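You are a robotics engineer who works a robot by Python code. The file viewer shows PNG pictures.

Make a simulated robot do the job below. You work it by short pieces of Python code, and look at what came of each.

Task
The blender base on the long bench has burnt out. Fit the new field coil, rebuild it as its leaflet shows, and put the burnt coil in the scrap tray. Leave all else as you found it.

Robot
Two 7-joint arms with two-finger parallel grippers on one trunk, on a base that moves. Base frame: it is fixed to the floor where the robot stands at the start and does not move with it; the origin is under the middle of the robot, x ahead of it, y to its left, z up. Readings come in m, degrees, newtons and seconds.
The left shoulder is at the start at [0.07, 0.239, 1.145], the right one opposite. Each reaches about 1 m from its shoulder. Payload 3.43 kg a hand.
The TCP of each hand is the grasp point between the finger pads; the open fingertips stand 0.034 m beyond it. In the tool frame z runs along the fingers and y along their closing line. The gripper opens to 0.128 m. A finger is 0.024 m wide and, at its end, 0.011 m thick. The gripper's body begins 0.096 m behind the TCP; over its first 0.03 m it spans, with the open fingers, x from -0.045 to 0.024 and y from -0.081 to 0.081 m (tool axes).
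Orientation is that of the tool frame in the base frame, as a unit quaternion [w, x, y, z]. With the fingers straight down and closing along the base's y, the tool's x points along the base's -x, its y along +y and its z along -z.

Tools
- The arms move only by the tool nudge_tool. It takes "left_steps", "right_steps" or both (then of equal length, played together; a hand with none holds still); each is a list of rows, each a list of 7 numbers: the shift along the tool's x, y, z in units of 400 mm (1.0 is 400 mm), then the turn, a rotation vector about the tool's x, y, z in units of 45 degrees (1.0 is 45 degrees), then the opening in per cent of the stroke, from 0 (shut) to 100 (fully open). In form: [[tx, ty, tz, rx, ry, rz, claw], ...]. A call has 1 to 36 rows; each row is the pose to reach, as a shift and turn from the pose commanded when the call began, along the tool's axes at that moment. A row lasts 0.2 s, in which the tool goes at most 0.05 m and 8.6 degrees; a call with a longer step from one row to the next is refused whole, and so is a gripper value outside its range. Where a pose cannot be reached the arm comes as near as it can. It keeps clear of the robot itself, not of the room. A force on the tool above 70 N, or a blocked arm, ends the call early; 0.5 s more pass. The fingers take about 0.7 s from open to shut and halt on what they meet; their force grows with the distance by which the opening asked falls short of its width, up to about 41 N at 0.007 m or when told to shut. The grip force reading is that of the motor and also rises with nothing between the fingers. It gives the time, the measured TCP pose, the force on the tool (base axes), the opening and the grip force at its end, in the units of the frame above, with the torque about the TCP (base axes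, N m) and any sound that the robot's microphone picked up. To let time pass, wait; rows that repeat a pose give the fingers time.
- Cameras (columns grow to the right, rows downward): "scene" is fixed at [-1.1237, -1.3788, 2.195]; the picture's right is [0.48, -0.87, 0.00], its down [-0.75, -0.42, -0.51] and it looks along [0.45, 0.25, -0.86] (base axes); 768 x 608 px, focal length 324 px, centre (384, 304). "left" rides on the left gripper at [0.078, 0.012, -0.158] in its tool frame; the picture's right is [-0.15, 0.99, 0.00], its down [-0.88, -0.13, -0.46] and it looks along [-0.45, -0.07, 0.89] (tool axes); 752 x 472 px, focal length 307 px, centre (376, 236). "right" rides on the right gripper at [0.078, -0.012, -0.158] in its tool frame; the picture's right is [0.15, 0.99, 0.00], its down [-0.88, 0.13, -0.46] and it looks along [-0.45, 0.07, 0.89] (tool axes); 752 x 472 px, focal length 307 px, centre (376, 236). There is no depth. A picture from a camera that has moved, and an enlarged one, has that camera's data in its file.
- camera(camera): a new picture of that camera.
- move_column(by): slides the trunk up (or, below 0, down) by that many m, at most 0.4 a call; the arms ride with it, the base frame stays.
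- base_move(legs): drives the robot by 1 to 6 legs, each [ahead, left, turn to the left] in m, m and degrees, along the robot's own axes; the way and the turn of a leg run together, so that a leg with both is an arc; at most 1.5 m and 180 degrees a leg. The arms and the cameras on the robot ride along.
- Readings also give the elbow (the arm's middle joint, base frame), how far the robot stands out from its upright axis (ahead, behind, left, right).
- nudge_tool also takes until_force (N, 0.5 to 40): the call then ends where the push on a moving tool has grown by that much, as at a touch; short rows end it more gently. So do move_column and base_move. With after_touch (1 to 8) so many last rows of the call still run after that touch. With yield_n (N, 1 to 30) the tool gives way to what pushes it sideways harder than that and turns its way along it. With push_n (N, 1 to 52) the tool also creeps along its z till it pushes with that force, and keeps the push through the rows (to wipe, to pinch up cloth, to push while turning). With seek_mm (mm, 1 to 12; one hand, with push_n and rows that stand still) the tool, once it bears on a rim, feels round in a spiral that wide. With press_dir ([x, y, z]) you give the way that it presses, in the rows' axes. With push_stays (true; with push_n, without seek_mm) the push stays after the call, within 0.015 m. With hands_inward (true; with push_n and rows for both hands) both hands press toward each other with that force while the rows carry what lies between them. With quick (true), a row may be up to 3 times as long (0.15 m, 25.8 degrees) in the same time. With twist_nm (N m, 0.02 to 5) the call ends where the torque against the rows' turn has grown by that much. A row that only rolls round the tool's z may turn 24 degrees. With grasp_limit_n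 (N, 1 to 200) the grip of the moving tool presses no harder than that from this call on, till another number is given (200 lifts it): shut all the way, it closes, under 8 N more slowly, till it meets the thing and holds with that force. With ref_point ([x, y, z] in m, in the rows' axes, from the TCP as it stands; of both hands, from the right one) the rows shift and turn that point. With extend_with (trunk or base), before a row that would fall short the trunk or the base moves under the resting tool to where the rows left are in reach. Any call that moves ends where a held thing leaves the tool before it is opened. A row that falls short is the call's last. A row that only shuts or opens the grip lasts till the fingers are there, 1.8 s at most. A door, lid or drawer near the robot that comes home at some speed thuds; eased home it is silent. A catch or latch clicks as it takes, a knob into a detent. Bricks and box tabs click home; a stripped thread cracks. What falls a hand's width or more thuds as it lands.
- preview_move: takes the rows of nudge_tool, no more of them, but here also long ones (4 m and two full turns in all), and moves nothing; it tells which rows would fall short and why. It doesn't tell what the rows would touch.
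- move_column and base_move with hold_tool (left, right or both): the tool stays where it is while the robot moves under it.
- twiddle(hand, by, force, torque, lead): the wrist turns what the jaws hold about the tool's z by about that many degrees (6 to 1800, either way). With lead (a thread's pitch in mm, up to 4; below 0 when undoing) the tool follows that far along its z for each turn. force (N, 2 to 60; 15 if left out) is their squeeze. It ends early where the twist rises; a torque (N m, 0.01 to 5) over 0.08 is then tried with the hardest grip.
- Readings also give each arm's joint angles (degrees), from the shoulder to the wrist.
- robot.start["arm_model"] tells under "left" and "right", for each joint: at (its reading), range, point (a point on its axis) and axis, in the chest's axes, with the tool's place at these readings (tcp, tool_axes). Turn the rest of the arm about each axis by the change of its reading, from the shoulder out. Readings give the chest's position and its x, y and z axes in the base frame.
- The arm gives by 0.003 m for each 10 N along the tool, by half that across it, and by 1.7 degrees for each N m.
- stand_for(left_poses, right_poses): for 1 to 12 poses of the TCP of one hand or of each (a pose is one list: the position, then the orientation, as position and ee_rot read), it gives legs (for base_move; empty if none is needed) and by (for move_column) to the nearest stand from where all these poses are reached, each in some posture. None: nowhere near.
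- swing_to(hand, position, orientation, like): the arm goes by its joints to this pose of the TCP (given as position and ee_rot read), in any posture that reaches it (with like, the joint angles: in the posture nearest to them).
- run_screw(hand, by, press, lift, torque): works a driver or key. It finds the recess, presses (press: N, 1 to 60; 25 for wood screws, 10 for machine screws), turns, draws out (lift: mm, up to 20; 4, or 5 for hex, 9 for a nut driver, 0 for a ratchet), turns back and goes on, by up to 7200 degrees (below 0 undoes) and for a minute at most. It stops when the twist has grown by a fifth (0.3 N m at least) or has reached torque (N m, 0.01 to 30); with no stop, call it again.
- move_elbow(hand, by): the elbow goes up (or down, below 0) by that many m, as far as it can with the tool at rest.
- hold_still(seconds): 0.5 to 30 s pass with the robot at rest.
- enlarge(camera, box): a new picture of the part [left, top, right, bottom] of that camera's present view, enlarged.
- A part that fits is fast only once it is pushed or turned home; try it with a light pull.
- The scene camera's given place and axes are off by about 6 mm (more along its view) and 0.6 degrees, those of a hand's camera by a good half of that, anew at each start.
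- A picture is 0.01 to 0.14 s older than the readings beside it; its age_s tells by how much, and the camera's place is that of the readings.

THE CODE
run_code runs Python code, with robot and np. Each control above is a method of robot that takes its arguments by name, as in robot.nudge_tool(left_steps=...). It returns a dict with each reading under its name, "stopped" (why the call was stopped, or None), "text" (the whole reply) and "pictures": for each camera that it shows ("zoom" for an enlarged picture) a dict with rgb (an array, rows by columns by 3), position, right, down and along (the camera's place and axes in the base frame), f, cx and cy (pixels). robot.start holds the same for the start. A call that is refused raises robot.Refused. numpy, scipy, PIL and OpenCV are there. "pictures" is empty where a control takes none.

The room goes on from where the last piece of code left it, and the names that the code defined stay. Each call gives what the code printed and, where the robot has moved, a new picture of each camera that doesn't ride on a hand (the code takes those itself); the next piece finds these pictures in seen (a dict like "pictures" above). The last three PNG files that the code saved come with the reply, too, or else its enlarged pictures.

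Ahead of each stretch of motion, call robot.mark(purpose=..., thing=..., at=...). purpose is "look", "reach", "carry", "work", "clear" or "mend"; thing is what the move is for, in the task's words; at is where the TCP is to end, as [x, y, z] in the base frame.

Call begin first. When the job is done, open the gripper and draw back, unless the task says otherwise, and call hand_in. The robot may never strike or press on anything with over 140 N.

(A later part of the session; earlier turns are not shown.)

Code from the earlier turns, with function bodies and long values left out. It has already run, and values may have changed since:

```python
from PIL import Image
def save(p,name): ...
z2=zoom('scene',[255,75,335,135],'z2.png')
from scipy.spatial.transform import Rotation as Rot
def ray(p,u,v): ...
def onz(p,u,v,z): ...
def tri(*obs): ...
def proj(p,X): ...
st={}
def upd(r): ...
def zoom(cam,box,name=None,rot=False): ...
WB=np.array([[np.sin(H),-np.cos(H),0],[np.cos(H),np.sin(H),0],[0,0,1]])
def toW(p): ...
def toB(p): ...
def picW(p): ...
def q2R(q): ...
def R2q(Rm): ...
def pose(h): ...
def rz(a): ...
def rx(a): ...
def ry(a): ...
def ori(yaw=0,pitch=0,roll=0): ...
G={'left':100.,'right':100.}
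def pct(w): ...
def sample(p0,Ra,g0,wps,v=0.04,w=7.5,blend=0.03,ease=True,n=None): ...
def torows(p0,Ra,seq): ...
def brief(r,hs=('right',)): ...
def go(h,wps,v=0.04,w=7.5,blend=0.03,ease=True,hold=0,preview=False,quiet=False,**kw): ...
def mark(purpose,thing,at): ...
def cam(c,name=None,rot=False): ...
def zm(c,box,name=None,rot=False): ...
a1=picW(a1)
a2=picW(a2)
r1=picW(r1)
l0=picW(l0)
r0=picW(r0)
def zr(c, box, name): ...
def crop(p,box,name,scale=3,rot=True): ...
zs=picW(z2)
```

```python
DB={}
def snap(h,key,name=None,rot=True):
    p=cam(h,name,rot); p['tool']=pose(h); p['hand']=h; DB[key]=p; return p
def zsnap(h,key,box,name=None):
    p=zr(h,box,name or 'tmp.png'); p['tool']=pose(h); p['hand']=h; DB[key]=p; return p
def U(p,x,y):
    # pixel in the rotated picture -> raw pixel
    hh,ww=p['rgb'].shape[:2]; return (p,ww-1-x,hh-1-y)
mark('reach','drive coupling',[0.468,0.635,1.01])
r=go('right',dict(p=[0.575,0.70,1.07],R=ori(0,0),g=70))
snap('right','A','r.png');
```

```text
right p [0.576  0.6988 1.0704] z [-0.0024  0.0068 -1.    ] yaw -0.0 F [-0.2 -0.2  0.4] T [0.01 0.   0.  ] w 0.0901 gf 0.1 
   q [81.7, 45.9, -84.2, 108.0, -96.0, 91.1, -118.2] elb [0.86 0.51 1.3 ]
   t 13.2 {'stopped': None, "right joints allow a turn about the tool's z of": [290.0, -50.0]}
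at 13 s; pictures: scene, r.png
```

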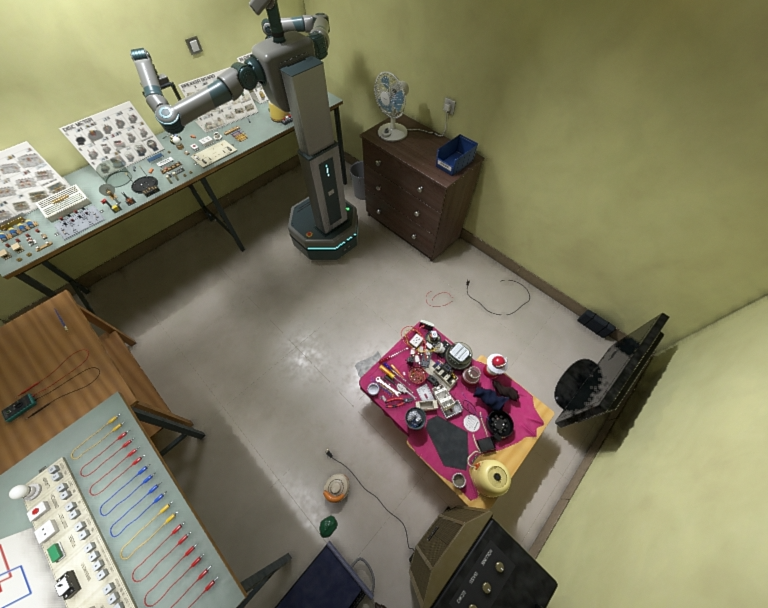

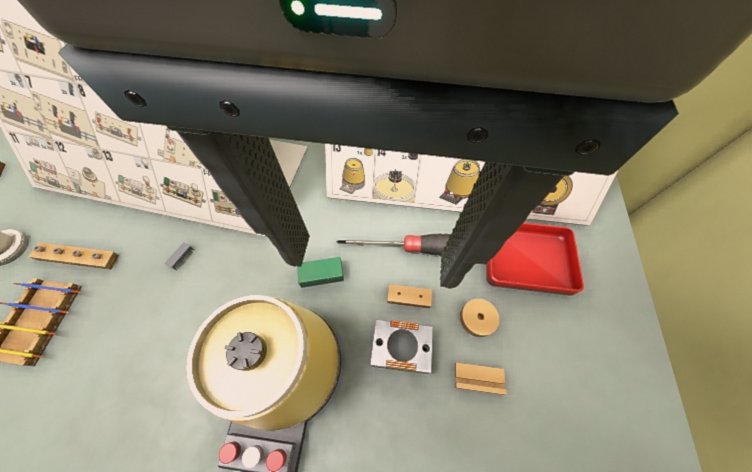

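```python
import time,cv2
def flip(p):
    q=dict(p); hh,ww=p['rgb'].shape[:2]
    q['rgb']=np.ascontiguousarray(p['rgb'][::-1,::-1]); q['right']=-p['right']; q['down']=-p['down']; q['cx']=ww-p['cx']; q['cy']=hh-p['cy']; return q
def hires(h,key,nx=(0,4),ny=(1,4),name=None):
    # 4x mosaic, rotated by 180 deg; tile indices in the rotated picture
    img=np.zeros((1888,3008,3),np.uint8)
    base=flip(cam(h))
    img[:]=cv2.resize(base['rgb'],(3008,1888),interpolation=cv2.INTER_LINEAR)
    for j in range(*ny):
        for i in range(*nx):
            t=flip(zm(h,[752-188*(i+1),472-118*(j+1),752-188*i,472-118*j]))
            assert abs(t['f']/base['f']-4)<0.01,(t['f'],)
            img[472*j:472*(j+1),752*i:752*(i+1)]=t['rgb']
    p=dict(base); p['rgb']=img; p['f']=base['f']*4; p['cx']=1504.;p['cy']=944.; p['tool']=pose(h); p['hand']=h; DB[key]=p
    if name: Image.fromarray(base['rgb']).save(name)
    return p
t0=time.time(); A=hires('right','A'); print(time.time()-t0)
def view(p,box,name,s=None,pts=None,grid=True):
    l,t,rr,b=[int(x) for x in box]; s=s or min(1000/(rr-l),800/(b-t))
    im=Image.fromarray(p['rgb']).crop((l,t,rr,b)); im=np.array(im.resize((int((rr-l)*s),int((b-t)*s)),Image.BICUBIC))
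    if grid:
        step=[x for x in (10,20,50,100,200,500) if x*s>=70][0]
        for x in range((l//step+1)*step,rr,step):
            X=int((x-l)*s); cv2.line(im,(X,0),(X,8),(255,0,255),1); cv2.putText(im,str(x),(X-16,20),0,0.4,(255,0,255),1)
        for y in range((t//step+1)*step,b,step):
            Y=int((y-t)*s); cv2.line(im,(0,Y),(8,Y),(255,0,255),1); cv2.putText(im,str(y),(10,Y+4),0,0.4,(255,0,255),1)
    for q in (pts if pts is not None else []):
        cv2.circle(im,(int(((q[0]-l)*s-0.5)*16),int(((q[1]-t)*s-0.5)*16)),20,(0,255,0),-1,cv2.LINE_AA,4)
    Image.fromarray(im).save(name); print(name,'origin',(l,t),'scale',s)
view(A,[700,1130,1450,1888],'z1.png',1)
view(A,[1400,1050,2100,1620],'z2.png',1.4)
view(A,[1150,850,2400,1250],'z3.png',0.8)
```

```text
5.9189293384552
z1.png origin (700, 1130) scale 1
z2.png origin (1400, 1050) scale 1.4
z3.png origin (1150, 850) scale 0.8
at 13 s; pictures: z1.png, z2.png, z3.png
```

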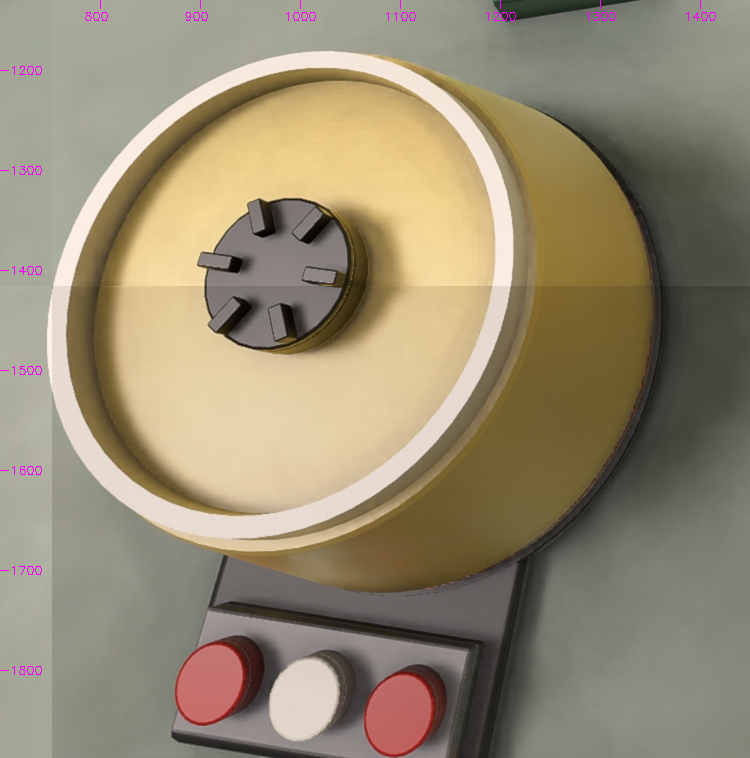

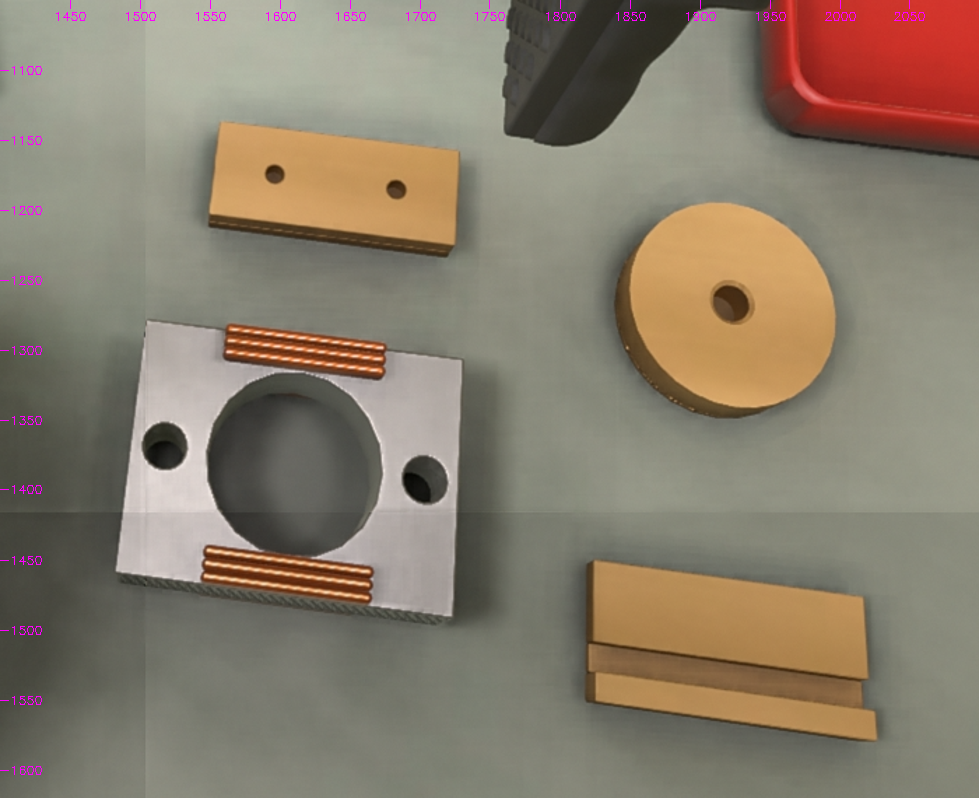

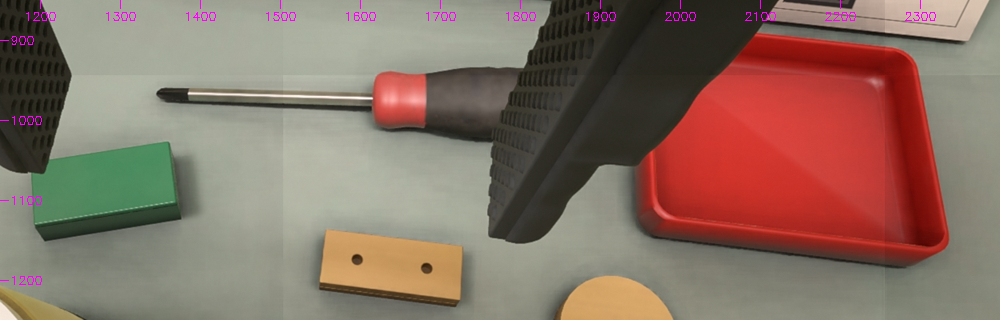

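```python
for n,o in dict(s1=((A,1596.4,1174.3),(a1,546,279)),s2=((A,1683.2,1185),(a1,493,272)),c1=((A,1517.9,1368.2),(a1,550,166)),c2=((A,1703.6,1392.5),(a1,441,152)),d=((A,1923.2,1266),(a1,341,224)),cp=((A,978,1404),(a2,275,250)),k1=((A,911,1812),(a2,365,78)),k2=((A,1005,1828),(a2,322,71)),k3=((A,1100,1843),(a2,283,66))).items():
    print(n,tri(*o))
def fitcirc(P):
    P=np.array(P)[:,:2]; M=np.c_[2*P,np.ones(len(P))]; s=np.linalg.lstsq(M,(P**2).sum(1),rcond=None)[0]
    c=s[:2]; r=np.sqrt(s[2]+c@c); return c,r,np.std(np.linalg.norm(P-c,axis=1))
for z in (0.93,0.94,0.95):
    print(z,fitcirc([onz(A,*q,z) for q in [(1020,1181),(1214,1380),(930,1668),(747,1470),(830,1270),(1140,1565)]]), fitcirc([onz(a2,*q,z) for q in [(279,148),(375,250),(285,341),(183,232)]]))
    print(fitcirc([onz(A,*q,z) for q in [(992,1328),(1052,1395),(965,1479),(905,1412)]]))
```

```text
s1 (array([0.6004, 0.7497, 0.8111]), [0.00042914344867758217, 0.0004291434486772825])
s2 (array([0.6305, 0.75  , 0.8117]), [0.0005301406307252204, 0.0005301406307251695])
c1 (array([0.5828, 0.6793, 0.8298]), [0.0004065454191402909, 0.00040654541914037027])
c2 (array([0.6399, 0.6807, 0.8292]), [0.00031050932490125124, 0.00031050932490140243])
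d (array([0.7113, 0.7334, 0.8141]), [0.0003797125048360631, 0.0003797125048360779])
cp (array([0.4666, 0.6384, 0.937 ]), [0.00024757527641471527, 0.0002475752764146076])
k1 (array([0.4426, 0.546 , 0.839 ]), [0.00039410443759970706, 0.00039410443759954264])
k2 (array([0.4684, 0.5465, 0.8407]), [0.0005607829170967664, 0.0005607829170968893])
k3 (array([0.4929, 0.547 , 0.8385]), [0.00017143660488665605, 0.0001714366048864895])
0.93 (array([0.4649, 0.6394]), np.float64(0.05191287287502233), np.float64(0.00013176206037646932)) (array([0.4662, 0.639 ]), np.float64(0.05250156856955227), np.float64(0.0005764886355843616))
(array([0.4636, 0.6396]), np.float64(0.016336562735521563), np.float64(0.0001227697022691112))
0.94 (array([0.469 , 0.6388]), np.float64(0.05015905960221405), np.float64(0.00012731063941782866)) (array([0.4629, 0.6371]), np.float64(0.05120234638273603), np.float64(0.0005622226460871233))
(array([0.4678, 0.6389]), np.float64(0.015784651832306453), np.float64(0.00011862207719247292))
0.95 (array([0.4732, 0.6381]), np.float64(0.04840524632940631), np.float64(0.00012285921845913878)) (array([0.4596, 0.6351]), np.float64(0.04990312419590834), np.float64(0.000547956656589851))
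(array([0.472 , 0.6383]), np.float64(0.015232740929088249), np.float64(0.00011447445211579416))
at 13 s; pictures: none, as the robot has not moved
```

```python
r=go('right',dict(p=[0.4666,0.6385,1.0],R=ori(1,0),g=pct(0.054)))
B=hires('right','B',name='r.png')
view(B,[1000,850,2100,1888],'z1.png',0.8)
```

```text
right p [0.4667 0.6374 0.998 ] z [ 0.0012  0.0016 -1.    ] yaw 1.2 F [-1.   0.  -0.6] T [-0.04 -0.04  0.01] w 0.054 gf 0.0 
   q [74.9, 35.3, -87.9, 115.0, -104.2, 89.1, -101.4] elb [0.8  0.54 1.25]
   t 15.0 {'stopped': None, "right joints allow a turn about the tool's z of": [280.0, -70.0]}
z1.png origin (1000, 850) scale 0.8
at 15 s; pictures: scene, r.png, z1.png
```

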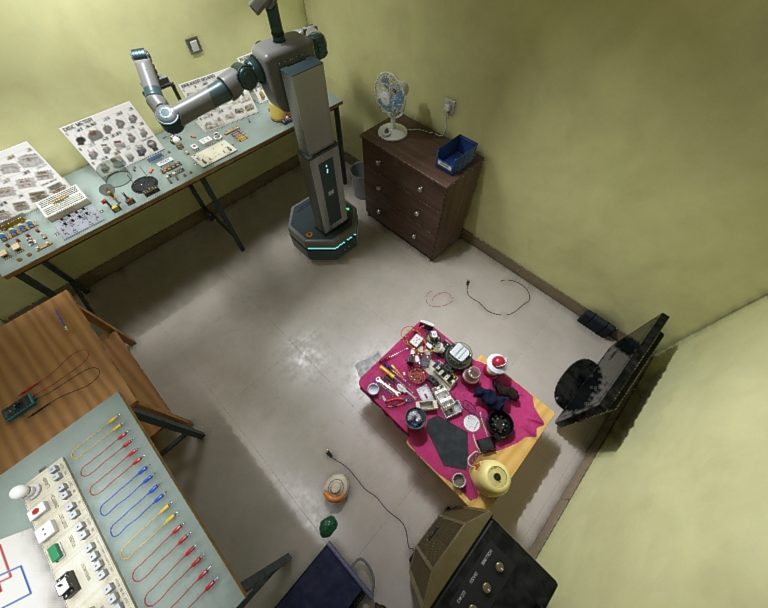

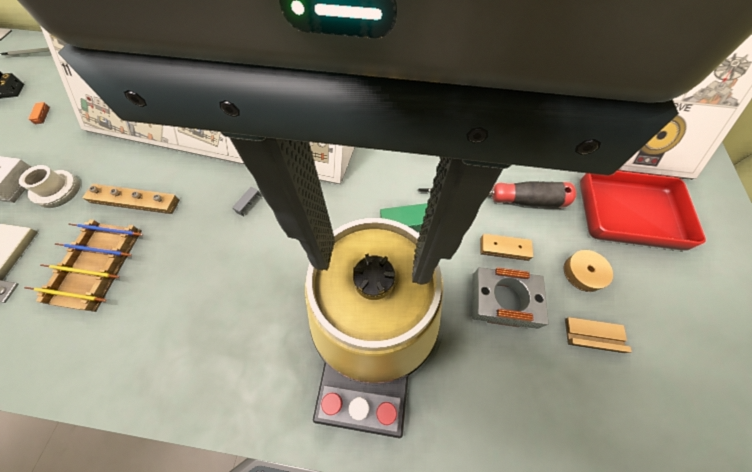

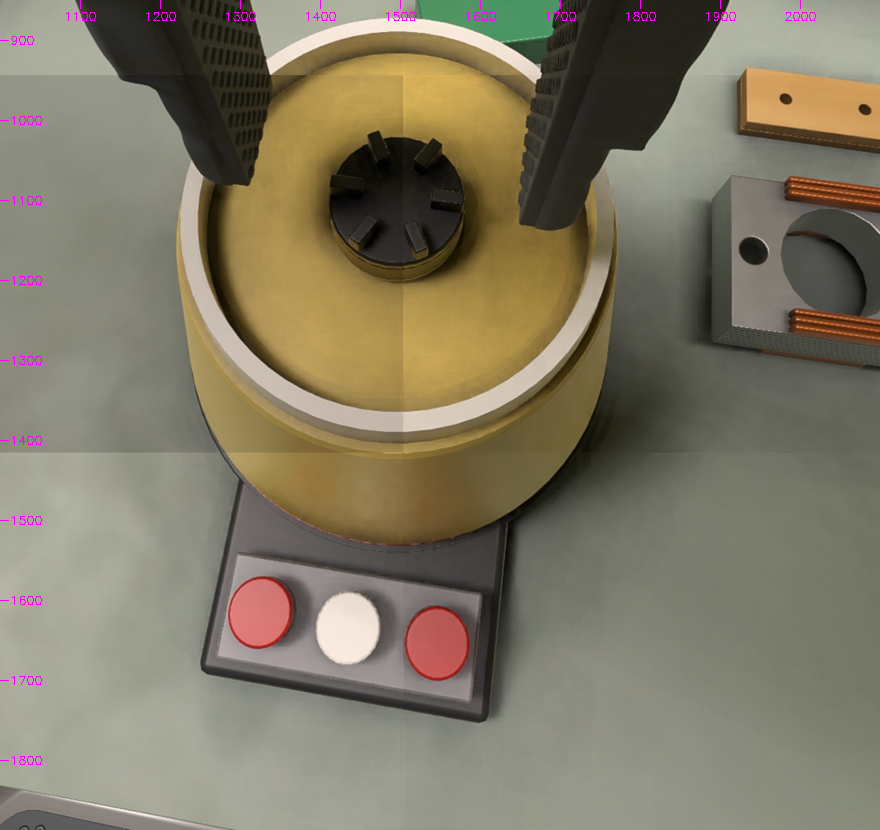

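```python
def toolpt(p,t): 
    c,Rm=p['tool']; return c+Rm@np.array(t,float)
def enh(p,g=0.55):
    q=dict(p); q['rgb']=(255*(p['rgb']/255.)**g).astype(np.uint8); return q
pts=[proj(B,toolpt(B,[x,y,0.034])) for x in(-0.012,0.012) for y in(-0.027,0.027)]
print(np.array(pts))
view(enh(B),[1150,850,1850,1250],'z1.png',1.5,pts)
pts=[proj(A,toolpt(A,[x,y,0.034])) for x in(-0.012,0.012) for y in(-0.045,0.045)]
view(enh(A),[1050,800,1950,1200],'z2.png',1.2,pts)
view(B,[1850,650,2850,1450],'z3.png',1)
```

```text
[[1661.2293 1010.6989]
 [1350.6625  968.8566]
 [1647.9973 1145.005 ]
 [1321.095  1098.5472]]
z1.png origin (1150, 850) scale 1.5
z2.png origin (1050, 800) scale 1.2
z3.png origin (1850, 650) scale 1
at 15 s; pictures: z1.png, z2.png, z3.png
```

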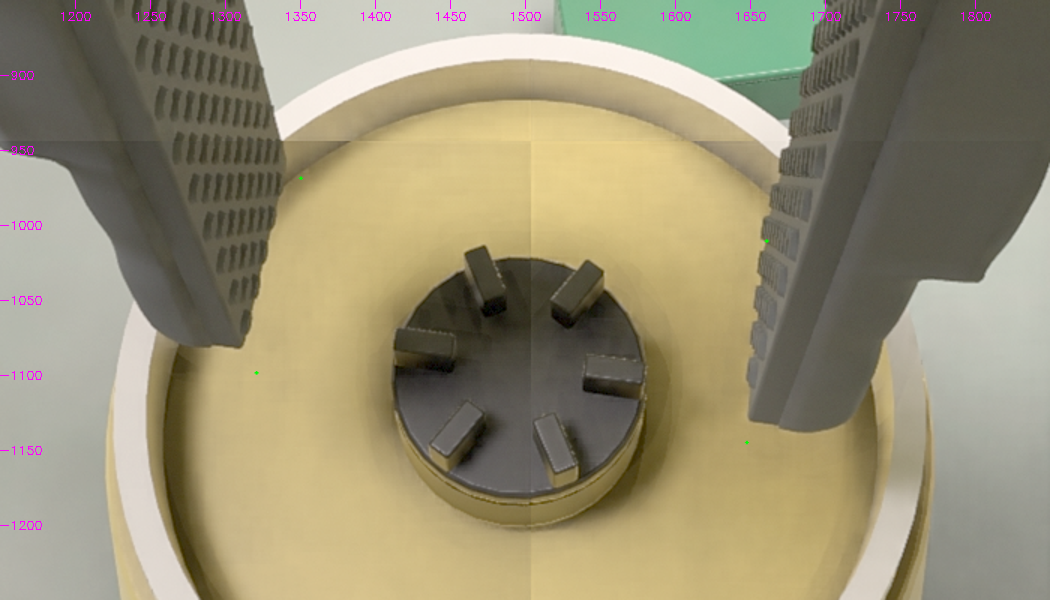

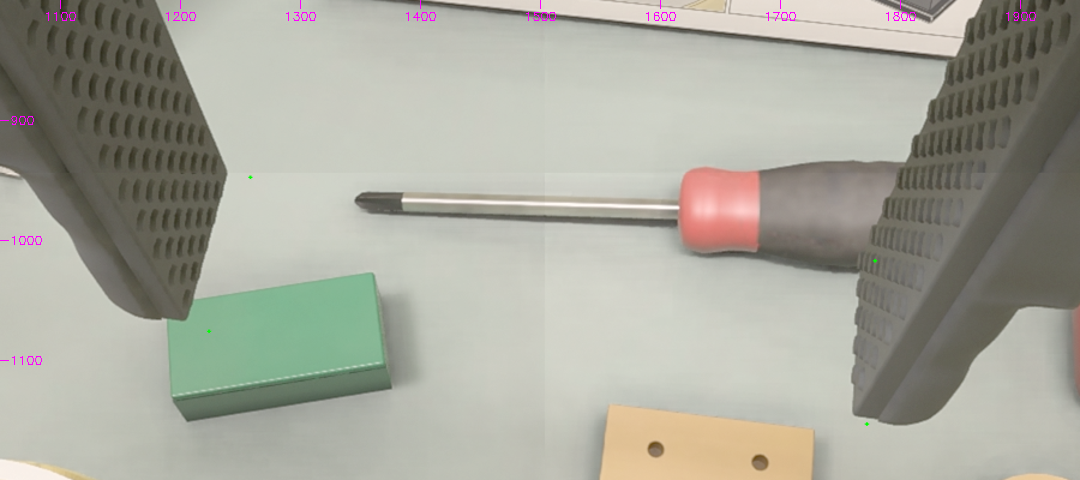

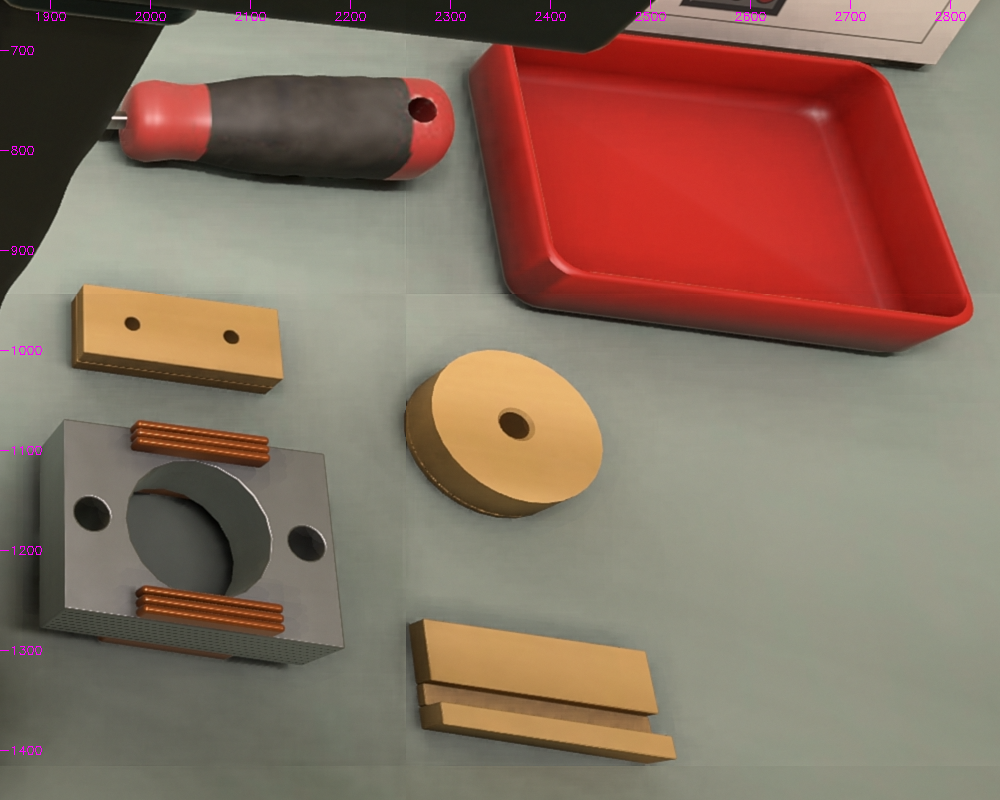

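```python
from scipy.optimize import least_squares
CAL={'left':np.zeros(6),'right':np.zeros(6)}   # tool-frame shift (m), tool-frame rotation (rad)
def corr(p,c=None,dp=None):
    h=p['hand']; c=CAL[h] if c is None else c
    t,Rm=p['tool']
    dR=Rm@Rot.from_rotvec(c[3:]).as_matrix()@Rm.T
    q=dict(p); q['position']=p['position']+Rm@c[:3]
    if dp is not None:
        E=Rot.from_rotvec(dp[3:]).as_matrix(); q['position']=t+E@(q['position']-t)+dp[:3]; dR=E@dR
    for k in('right','down','along'): q[k]=dR@p[k]
    return q
tool1=(np.array([0.3209,0.6362,1.1764]),WB@q2R([-0.001,-0.605,0.797,-0.002]))
for k,p in (('a1',a1),('a2',a2)): p['tool']=tool1;p['hand']='right';p['grp']='a';DB[k]=p
OBS={
's1':[('A',1596.4,1174.3),('a1',546,279),('B',1982.5,973.5)],
's2':[('A',1683.2,1185),('a1',493,272),('B',2081,987)],
'c1':[('A',1517.9,1368.2),('a1',550,166),('B',1942,1163)],
'c2':[('A',1703.6,1392.5),('a1',441,152),('B',2156.5,1194)],
'd':[('A',1923.2,1266),('a1',341,224),('B',2366,1074)],
'cp':[('A',978,1404),('a2',275,250),('B',1495.5,1101)],
'k1':[('A',911,1812),('a2',365,78),('B',1325,1614)],
'k2':[('A',1005,1828),('a2',322,71),('B',1435,1635)],
'k3':[('A',1100,1843),('a2',283,66),('B',1546,1654)],
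'g1':[('A',1400+594/1.4,1050+561/1.4),('B',2274,1270),('a1',390,84)][:2],
'g2':[('A',1400+878/1.4,1050+740/1.4),('B',2526,1409),('a1',253,45)],
'cc1':[('A',1400+147/1.4,1050+320/1.4),('B',1914,1070)],
'cc2':[('A',1400+464/1.4,1050+359/1.4),('B',2174,1104)],
}
# fingertip corner observations: view, x sign, y sign, pixel, opening
FOBS=[('B',1,1,1311,1081,0.054),('B',1,-1,1649,1130,0.054),('B',-1,1,1340,957,0.054),
      ('A',1,1,1204,1066,0.0901),('A',1,-1,1761,1145,0.0901),('A',-1,1,1239,944,0.0901)]
PT={};DP={}
def ba(hand='right',verbose=True,sp=0.0004,sr=0.08):
    obs={n:[o for o in v if DB[o[0]]['hand']==hand] for n,v in OBS.items()}; obs={n:v for n,v in obs.items() if len(v)>1}
    names=list(obs); grp=lambda k:DB[k].get('grp',k)
    views=sorted({grp(o[0]) for v in obs.values() for o in v}); keys=sorted({o[0] for v in obs.values() for o in v})
    X0=np.concatenate([tri(*[(DB[k],u,v) for k,u,v in obs[n]])[0] for n in names]) if names else np.zeros(0)
    fo=[f for f in FOBS if DB[f[0]]['hand']==hand]
    def res(x):
        c=x[:6];fg=x[6:9];dp=x[9:9+6*len(views)].reshape(-1,6);X=x[9+6*len(views):].reshape(-1,3);o=[]
        cams={k:corr(DB[k],c,dp[views.index(grp(k))]) for k in keys}
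        for n,P in zip(names,X):
            for k,u,v in obs[n]: o+=list((proj(cams[k],P)-[u,v])/1.0)
        for k,sx,sy,u,v,w in fo:
            o+=list((proj(corr(DB[k],c),toolpt(DB[k],[sx*(0.012+fg[0]),sy*(w/2+fg[1]),0.034+fg[2]]))-[u,v])/1.5)
        o+=list(c[:3]/0.002)+list(c[3:]/np.radians(0.25))+list(fg/[0.001,0.001,0.0005])
        o+=list((dp[:,:3]/sp).ravel())+list((dp[:,3:]/np.radians(sr)).ravel())
        return np.array(o)
    x0=np.r_[CAL[hand],np.zeros(3+6*len(views)),X0]
    s=least_squares(res,x0,x_scale=1e-3,loss='soft_l1',f_scale=2)
    x=s.x; CAL[hand]=x[:6].copy()
    cov=np.linalg.inv(s.jac.T@s.jac); sd=np.sqrt(np.diag(cov))
    for v,d in zip(views,x[9:9+6*len(views)].reshape(-1,6)): DP[v]=d
    for n,P in zip(names,x[9+6*len(views):].reshape(-1,3)): PT[n]=P
    if verbose:
        print('cal mm',x[:3]*1e3,'deg',np.degrees(x[3:6]),'sd',sd[:3]*1e3,np.degrees(sd[3:6]),'finger',x[6:9]*1e3,'rms',np.sqrt(np.mean(s.fun**2)),'max',np.abs(s.fun).max())
        for v in views: print(' ',v,(DP[v][:3]*1e3).round(2),np.degrees(DP[v][3:]).round(2))
        for n in names: print(' ',n,PT[n])
def C(k): return corr(DB[k],None,DP.get(DB[k].get('grp',k)))
ba()
```

```text
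cal mm [ 1.0401 -1.6681  1.1556] deg [ 0.0761 -0.0213 -0.0173] sd [0.9699 0.6395 1.7925] [0.1466 0.1769 0.1406] finger [-0.4875  0.6801 -0.071 ] rms 1.042324924227377 max 4.620092500621165
  A [-0.01 -0.04  0.08] [-0.03 -0.01  0.01]
  B [ 0.01 -0.11 -0.07] [ 0.01  0.01 -0.02]
  a [ 0.    0.15 -0.01] [0.04 0.   0.03]
  s1 [0.6026 0.7489 0.8108]
  s2 [0.6326 0.7494 0.8109]
  c1 [0.5849 0.6786 0.8292]
  c2 [0.6421 0.6799 0.8289]
  d [0.7132 0.7327 0.814 ]
  cp [0.4687 0.6376 0.9362]
  k1 [0.4452 0.5456 0.8389]
  k2 [0.4705 0.5458 0.8396]
  k3 [0.4954 0.5462 0.8385]
  g1 [0.684  0.6714 0.8065]
  g2 [0.745  0.6442 0.8082]
  cc1 [0.577  0.7051 0.8284]
  cc2 [0.6488 0.7069 0.8288]
at 15 s; pictures: none, as the robot has not moved
```

```python
CX=np.array([0.4687,0.6376])
mark('reach','drive coupling',[*CX,0.960])
r=go('right',dict(p=[*CX,0.960],R=ori(1,0),g=pct(0.050)),v=0.02)
def grip(h,g,n=1,**kw):
    r=upd(robot.nudge_tool(**{h+'_steps':[[0,0,0,0,0,0,float(g)]]*n},**kw)); G[h]=float(g); brief(r,(h,)); return r
r=grip('right',0)
P_coup=pose('right')
c0=hires('right','C0',nx=(1,3),ny=(2,4))
mark('work','drive coupling',[*CX,0.968])
r=go('right',dict(p=P_coup[0]+[0,0,0.008]),v=0.004,until_force=22)
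c1=hires('right','C1',nx=(1,3),ny=(2,4),name='r.png')
for k in('C0','C1'): view(DB[k],[1100,800,1900,1888],k+'.png',0.7)
```

```text
right p [0.4692 0.6394 0.9602] z [ 0.0032 -0.0024 -1.    ] yaw 0.8 F [-0.8 -0.6  0.5] T [-0.01 -0.    0.02] w 0.0506 gf 0.1 
   q [71.7, 35.0, -89.6, 112.8, -107.7, 86.7, -102.3] elb [0.79 0.54 1.23]
   t 16.5 {'stopped': None, "right joints allow a turn about the tool's z of": [290.0, -70.0]}
right p [0.4695 0.6394 0.9604] z [ 0.0032 -0.0024 -1.    ] yaw 0.8 F [ 0.3 -0.5  0. ] T [-0.14 -0.14  0.  ] w 0.031 gf 41.4 
   q [71.7, 35.0, -89.6, 112.8, -107.8, 86.6, -102.3] elb [0.79 0.54 1.23]
   t 17.5 {'stopped': None, 'left_mean force': [0.11, 0.0, 0.04], 'right_mean force': [0.01, -0.32, 0.17], "right joints allow a turn about the tool's z of": [290.0, -70.0]}
right p [0.469  0.6401 0.9683] z [ 0.0016 -0.0012 -1.    ] yaw 0.7 F [ 0.4  0.1 -0.7] T [ 0.   -0.01 -0.01] w 0.031 gf 41.1 
   q [72.3, 35.2, -89.2, 113.4, -107.2, 87.0, -102.0] elb [0.79 0.54 1.24]
   t 18.8 {'stopped': None, "right joints allow a turn about the tool's z of": [280.0, -70.0], 'heard': 'pop'}
C0.png origin (1100, 800) scale 0.7
C1.png origin (1100, 800) scale 0.7
at 19 s; pictures: scene, r.png, C0.png, C1.png
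```

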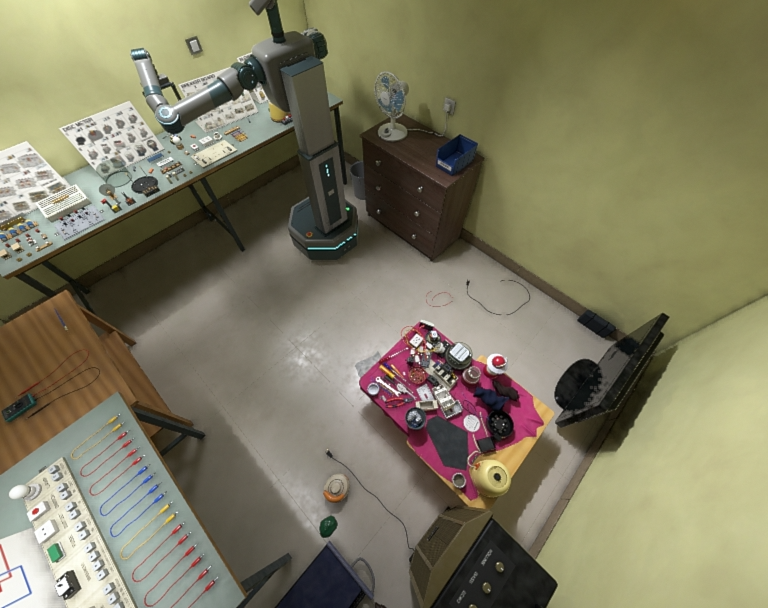

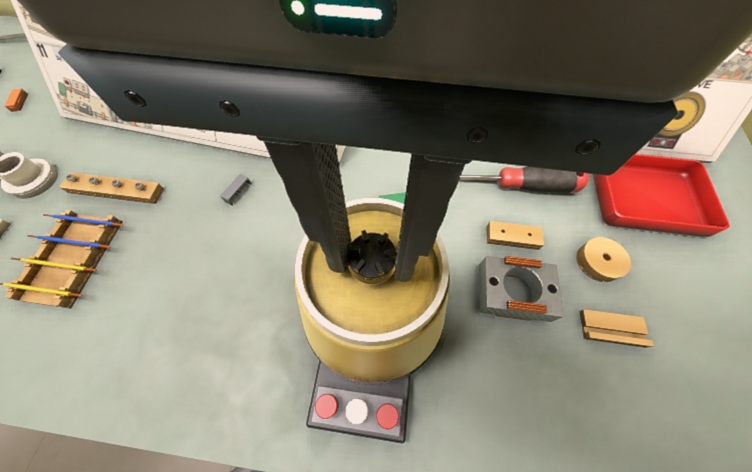

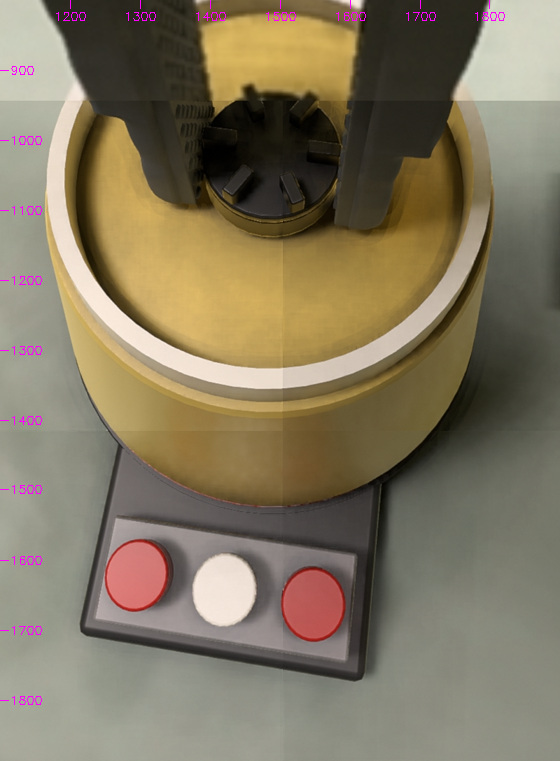

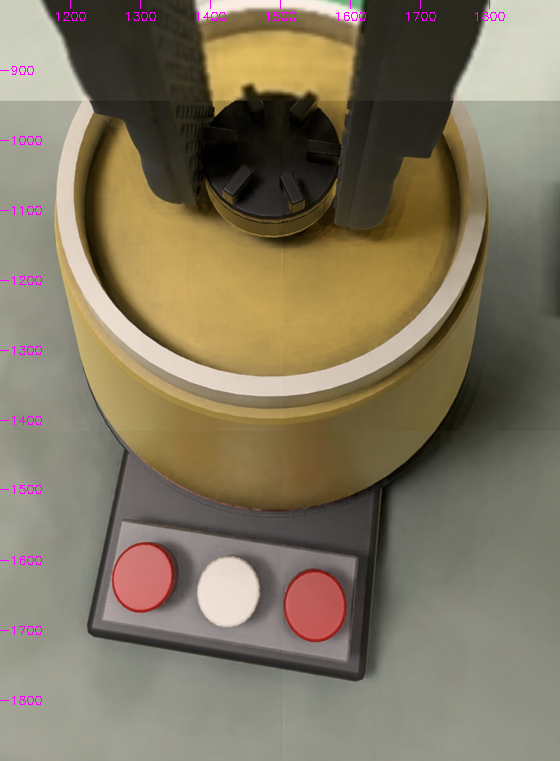

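```python
p,Rm=pose('right')
mark('carry','drive coupling',[0.80,0.565,0.834])
r=go('right',[dict(p=[p[0],p[1],1.005],v=0.025,b=0.02),dict(p=[0.60,0.60,1.0],b=0.06),dict(p=[0.80,0.565,0.91],b=0.05),dict(p=[0.80,0.565,0.848],v=0.03)])
r=go('right',dict(p=[0.80,0.565,0.825]),v=0.004,until_force=3)
D=hires('right','D',name='r.png')
```

```text
right p [0.799  0.5651 0.8485] z [ 0.004 -0.008 -1.   ] yaw 0.8 F [-0.2 -0.6 -0.2] T [0.01 0.03 0.01] w 0.031 gf 41.0 
   q [58.4, 71.8, -93.7, 107.6, -111.6, 61.9, -138.9] elb [0.97 0.33 1.26]
   t 22.9 {'stopped': None, "right joints allow a turn about the tool's z of": [310.0, -30.0]}
right p [0.8006 0.5642 0.8355] z [ 0.004 -0.008 -1.   ] yaw 0.8 F [-0.7  0.1 -0.4] T [-0.03 -0.03 -0.03] w 0.031 gf 41.1 
   q [57.1, 70.8, -93.9, 106.1, -112.2, 60.5, -139.0] elb [0.97 0.33 1.25]
   t 24.8 {'stopped': "stopped in row 7 (right hand): the force on the tool changed by as much as was asked; the commanded pose now lies on the row's line, as far along as the tool got", "right joints allow a turn about the tool's z of": [310.0, -30.0], 'stopped in row 7 (right hand)': "the force on the tool changed by as much as was asked; the commanded pose now lies on the row's line, as far along as the tool got"}
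at 25 s; pictures: scene, r.png
```

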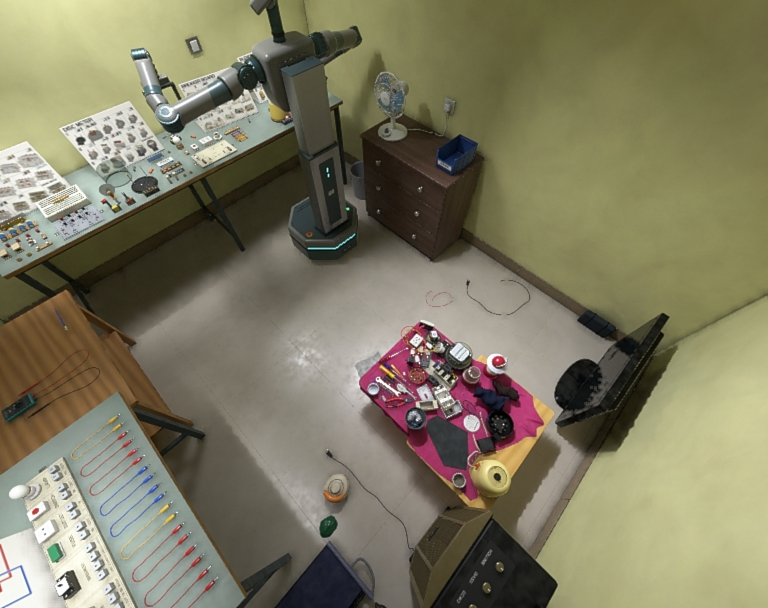

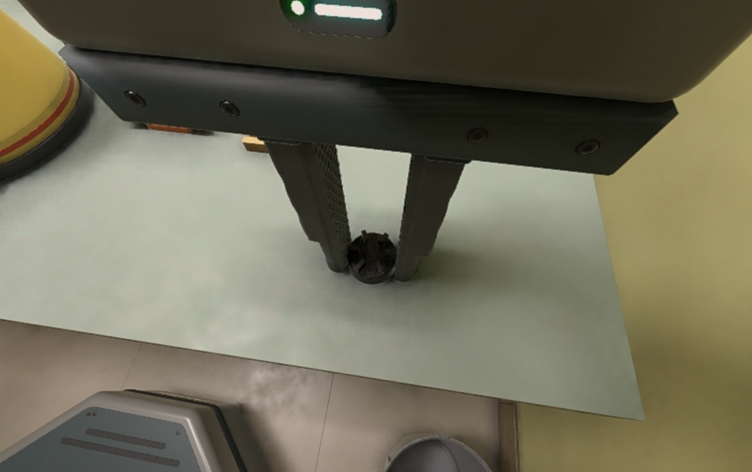

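```python
P_coup_bench=pose('right')
def go2(wl,wr,v=0.04,w=7.5,blend=0.03,preview=False,delay=(0,0),**kw):
    out={};sq={}
    for h,wp,dl in(('left',wl,delay[0]),('right',wr,delay[1])):
        if isinstance(wp,dict): wp=[wp]
        p0,Ra=pose(h); sq[h]=[(p0,Ra,G[h])]*dl+sample(p0,Ra,G[h],wp,v,w,blend)
    n=max(len(s) for s in sq.values()); assert n<=36,n
    for h in sq:
        sq[h]+=[sq[h][-1]]*(n-len(sq[h])); out[h+'_steps']=torows(*pose(h),sq[h])
    if preview: print(n,robot.preview_move(**out)['text']); return
    r=upd(robot.nudge_tool(**out,**kw))
    for h in sq: G[h]=sq[h][-1][2]
    brief(r,('left','right')); return r
p,Rm=pose('right')
wl=[dict(p=[0.30,0.62,1.10],R=ori(0,0),b=0.1)]
wr=[dict(p=p+[0,0,0.05],b=0.03),dict(p=[0.74,0.62,0.99],R=ori(0,0))]
go2(wl,wr,preview=True)
print(robot.stand_for(left_poses=[[*toB([0.4687,0.6376,z]),*R2q(WB.T@ori(0,0))] for z in (0.958,1.11)]+[[*toB([0.29,0.62,0.95]),*R2q(WB.T@ori(0,0))]])['text'])
```

```text
16 left hand would fall short: row 13, 14, 15, 16 (row 13: joint 1, 2 at its end (1 is at the shoulder); short by 0.024 m and 0.0 degrees; another posture of the arm reaches the last pose; with extend_with the robot looks for a place from which the rows are in reach)
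legs: []
by: 0.0
at 25 s; pictures: scene
```

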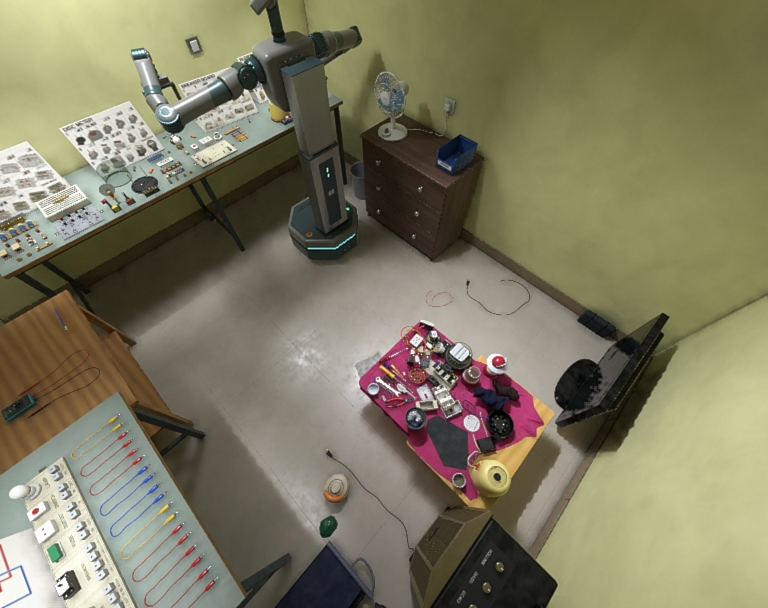

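```python
AM=robot.start['arm_model']
def chest():
    return toW(st['chest position']), WB@np.array(st['chest axes']).T
def fk(h,q,ch=None,all=False):
    m=AM[h]; T=np.eye(4); pts=[]
    for qi,q0,pt,ax in zip(q,m['at'],m['point'],m['axis']):
        ax=np.array(ax)/np.linalg.norm(ax); pt=np.array(pt)
        pts.append(T[:3,:3]@pt+T[:3,3])
        Rm=Rot.from_rotvec(ax*np.radians(qi-q0)).as_matrix(); E=np.eye(4);E[:3,:3]=Rm;E[:3,3]=pt-Rm@pt; T=T@E
    c,Rc=ch or chest()
    p=c+Rc@(T[:3,:3]@np.array(m['tcp'])+T[:3,3]); Rm=Rc@T[:3,:3]@np.array(m['tool_axes']).T
    return (p,Rm,[c+Rc@x for x in pts]) if all else (p,Rm)
for h in('left','right'):
    p,Rm=fk(h,st[h+'_joint angles']); print(p-pose(h)[0],np.degrees(Rot.from_matrix(Rm@pose(h)[1].T).as_rotvec()))
def ik(h,p,Rm,q0,wq=1e-4,ch=None):
    rg=np.array(AM[h]['range']); q0=np.clip(np.array(q0,float),rg[:,0]+1.01,rg[:,1]-1.01)
    def f(q):
        a,b=fk(h,q,ch); return np.r_[(a-p)*10,Rot.from_matrix(b@Rm.T).as_rotvec()*3,(q-q0)*wq]
    s=least_squares(f,q0,bounds=(rg[:,0]+1,rg[:,1]-1)); return s.x,float(np.linalg.norm(s.fun[:6]))
for tgt in ([0.30,0.62,1.10],[0.4687,0.6376,0.958],[0.4687,0.6376,1.11],[0.29,0.62,0.95]):
    q,e=ik('left',np.array(tgt),ori(0,0),[75,25,80,108,100,-95,95]); print(tgt,q.round(0),round(e,4),fk('left',q,all=True)[2][3].round(2))
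# alternatives for the straight rows
for wl in ([dict(p=[-0.1,0.66,1.12],b=0.15),dict(p=[0.33,0.62,1.08])],[dict(p=[-0.05,0.72,1.05],b=0.15),dict(p=[0.33,0.62,1.08])],[dict(p=[0.33,0.62,1.05])]):
    go('left',wl,preview=True)
```

```text
[ 0.0016 -0.0026  0.0016] [ 0.1459  0.1074 -0.0559]
[ 0.0003 -0.0017 -0.0007] [0.2051 0.2096 0.0376]
[0.3, 0.62, 1.1] [  68.   18.  -65.  113.   77. -114.   88.] 0.0 [-0.01  0.58  1.21]
[0.4687, 0.6376, 0.958] [  49.   -7.  -60.   87.   42. -114.   71.] 0.0 [0.18 0.51 1.08]
[0.4687, 0.6376, 1.11] [  71.   -4.  -66.   91.   70. -114.   87.] 0.0 [0.16 0.59 1.22]
[0.29, 0.62, 0.95] [  46.   17.  -59.  109.   52. -114.   72.] 0.0 [-0.    0.5   1.07]
19 left hand would fall short: row 15, 16, 17, 18, 19 (row 15: joint 1, 2 at its end (1 is at the shoulder); short by 0.036 m and 0.0 degrees; another posture of the arm reaches the last pose; with extend_with the robot looks for a place from which the rows are in reach)
20 left hand would fall short: row 15, 16, 17, 18, 19, 20 (row 15: joint 1, 2 at its end (1 is at the shoulder); short by 0.03 m and 0.0 degrees; another posture of the arm reaches the last pose; with extend_with the robot looks for a place from which the rows are in reach)
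17 left hand would fall short: row 13, 14, 15, 16, 17 (row 13: joint 1, 2 at its end (1 is at the shoulder); short by 0.031 m and 0.0 degrees; another posture of the arm reaches the last pose; with extend_with the robot looks for a place from which the rows are in reach)
at 25 s; pictures: scene
```

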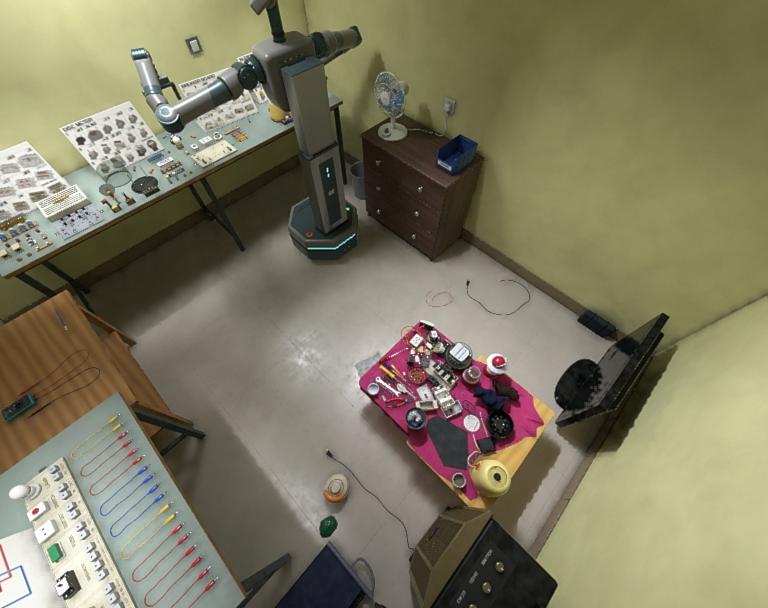

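```python
tg=np.array([0.345,0.625,1.085])
qL,e=ik('left',tg,ori(0,0),[90,15,-85,110,95,-95,95],wq=2e-4); print(qL.round(0),e)
q0=np.array(st['left_joint angles'])
for t in np.linspace(0,1,9):
    p,Rm,pts=fk('left',q0+(qL-q0)*t,all=True); print(round(t,2),p.round(3),Rm[:,2].round(2),'elb',pts[3].round(2))
for tgt in ([0.4687,0.6376,0.958],[0.4687,0.6376,1.11],[0.497,0.6376,1.06],[0.29,0.62,0.95]):
    q,e=ik('left',np.array(tgt),ori(0,0),qL); print(tgt,q.round(0),round(e,4),fk('left',q,all=True)[2][3].round(2))
```

```text
[ 86.  16. -89. 108.  86. -91.  92.] 9.474095105065905e-06
0.0 [-0.243  0.496  1.198] [-0.  0. -1.] elb [-0.33  0.2   1.29]
0.12 [-0.2    0.519  1.136] [ 0.16 -0.   -0.99] elb [-0.31  0.22  1.23]
0.25 [-0.13   0.555  1.09 ] [ 0.29 -0.02 -0.96] elb [-0.29  0.26  1.18]
0.38 [-0.04   0.593  1.065] [ 0.39 -0.05 -0.92] elb [-0.26  0.32  1.14]
0.5 [0.061 0.624 1.061] [ 0.42 -0.1  -0.9 ] elb [-0.21  0.39  1.13]
0.62 [0.161 0.639 1.069] [ 0.4  -0.14 -0.91] elb [-0.16  0.46  1.15]
0.75 [0.247 0.638 1.081] [ 0.32 -0.15 -0.94] elb [-0.11  0.53  1.19]
0.88 [0.311 0.629 1.086] [ 0.18 -0.11 -0.98] elb [-0.05  0.57  1.24]
1.0 [0.345 0.625 1.085] [-0.  0. -1.] elb [0.01 0.6  1.32]
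[0.4687, 0.6376, 0.958] [ 76.  -1. -96.  87.  77. -83.  89.] 0.0 [0.14 0.6  1.24]
[0.4687, 0.6376, 1.11] [ 88.  -0. -88.  91.  88. -92.  91.] 0.0 [0.13 0.61 1.33]
[0.497, 0.6376, 1.06] [ 84.  -4. -91.  86.  84. -89.  90.] 0.0 [0.16 0.61 1.3 ]
[0.29, 0.62, 0.95] [ 75.  23. -97. 109.  73. -83.  88.] 0.0 [-0.04  0.58  1.24]
at 25 s; pictures: none, as the robot has not moved
```

```python
def release(h,w,wps,**kw):
    # open in place, then move on in the same call
    p0,Ra=pose(h); g=pct(w)
    if isinstance(wps,dict): wps=[wps]
    sk={k:kw.pop(k) for k in('v','w','blend') if k in kw}
    seq=[(p0,Ra,g)]+sample(p0,Ra,g,wps,**sk); assert len(seq)<=36,len(seq)
    r=upd(robot.nudge_tool(**{h+'_steps':torows(p0,Ra,seq)},**kw)); G[h]=seq[-1][2]; brief(r,(h,)); return r
p,Rm=pose('right')
mark('clear','drive coupling',[0.70,0.63,1.0])
r=release('right',0.05,[dict(p=p+[0,0,0.05],b=0.03,v=0.03),dict(p=[0.70,0.63,1.0],R=ori(0,0),g=pct(0.07))])
E=hires('right','E',name='r.png')
mark('reach','shell',[0.4687,0.6376,0.958])
r=upd(robot.swing_to(hand='left',position=list(map(float,toB(tg))),orientation=R2q(WB.T@ori(0,0)),like=list(map(float,qL)))); brief(r,('left',))
LA=hires('left','LA',name='l.png')
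```

```text
right p [0.6983 0.6303 1.0006] z [-0.0016  0.0012 -1.    ] yaw 0.2 F [ 0.1 -0.1  0. ] T [0.03 0.02 0.01] w 0.0702 gf 0.1 
   q [73.1, 64.0, -85.9, 115.6, -101.7, 83.0, -127.9] elb [0.95 0.4  1.29]
   t 27.6 {'stopped': None, "right joints allow a turn about the tool's z of": [300.0, -40.0]}
left p [0.3455 0.6258 1.0843] z [ 0.0012  0.0016 -1.    ] yaw 0.1 F [0.8 0.4 0.2] T [-0.01 -0.    0.02] w 0.1282 gf 0.1 
   q [85.6, 16.2, -87.7, 109.4, 86.1, -92.3, 92.9] elb [0.01 0.6  1.31]
   t 33.4 {'stopped': None}
at 33 s; pictures: scene, r.png, l.png
```

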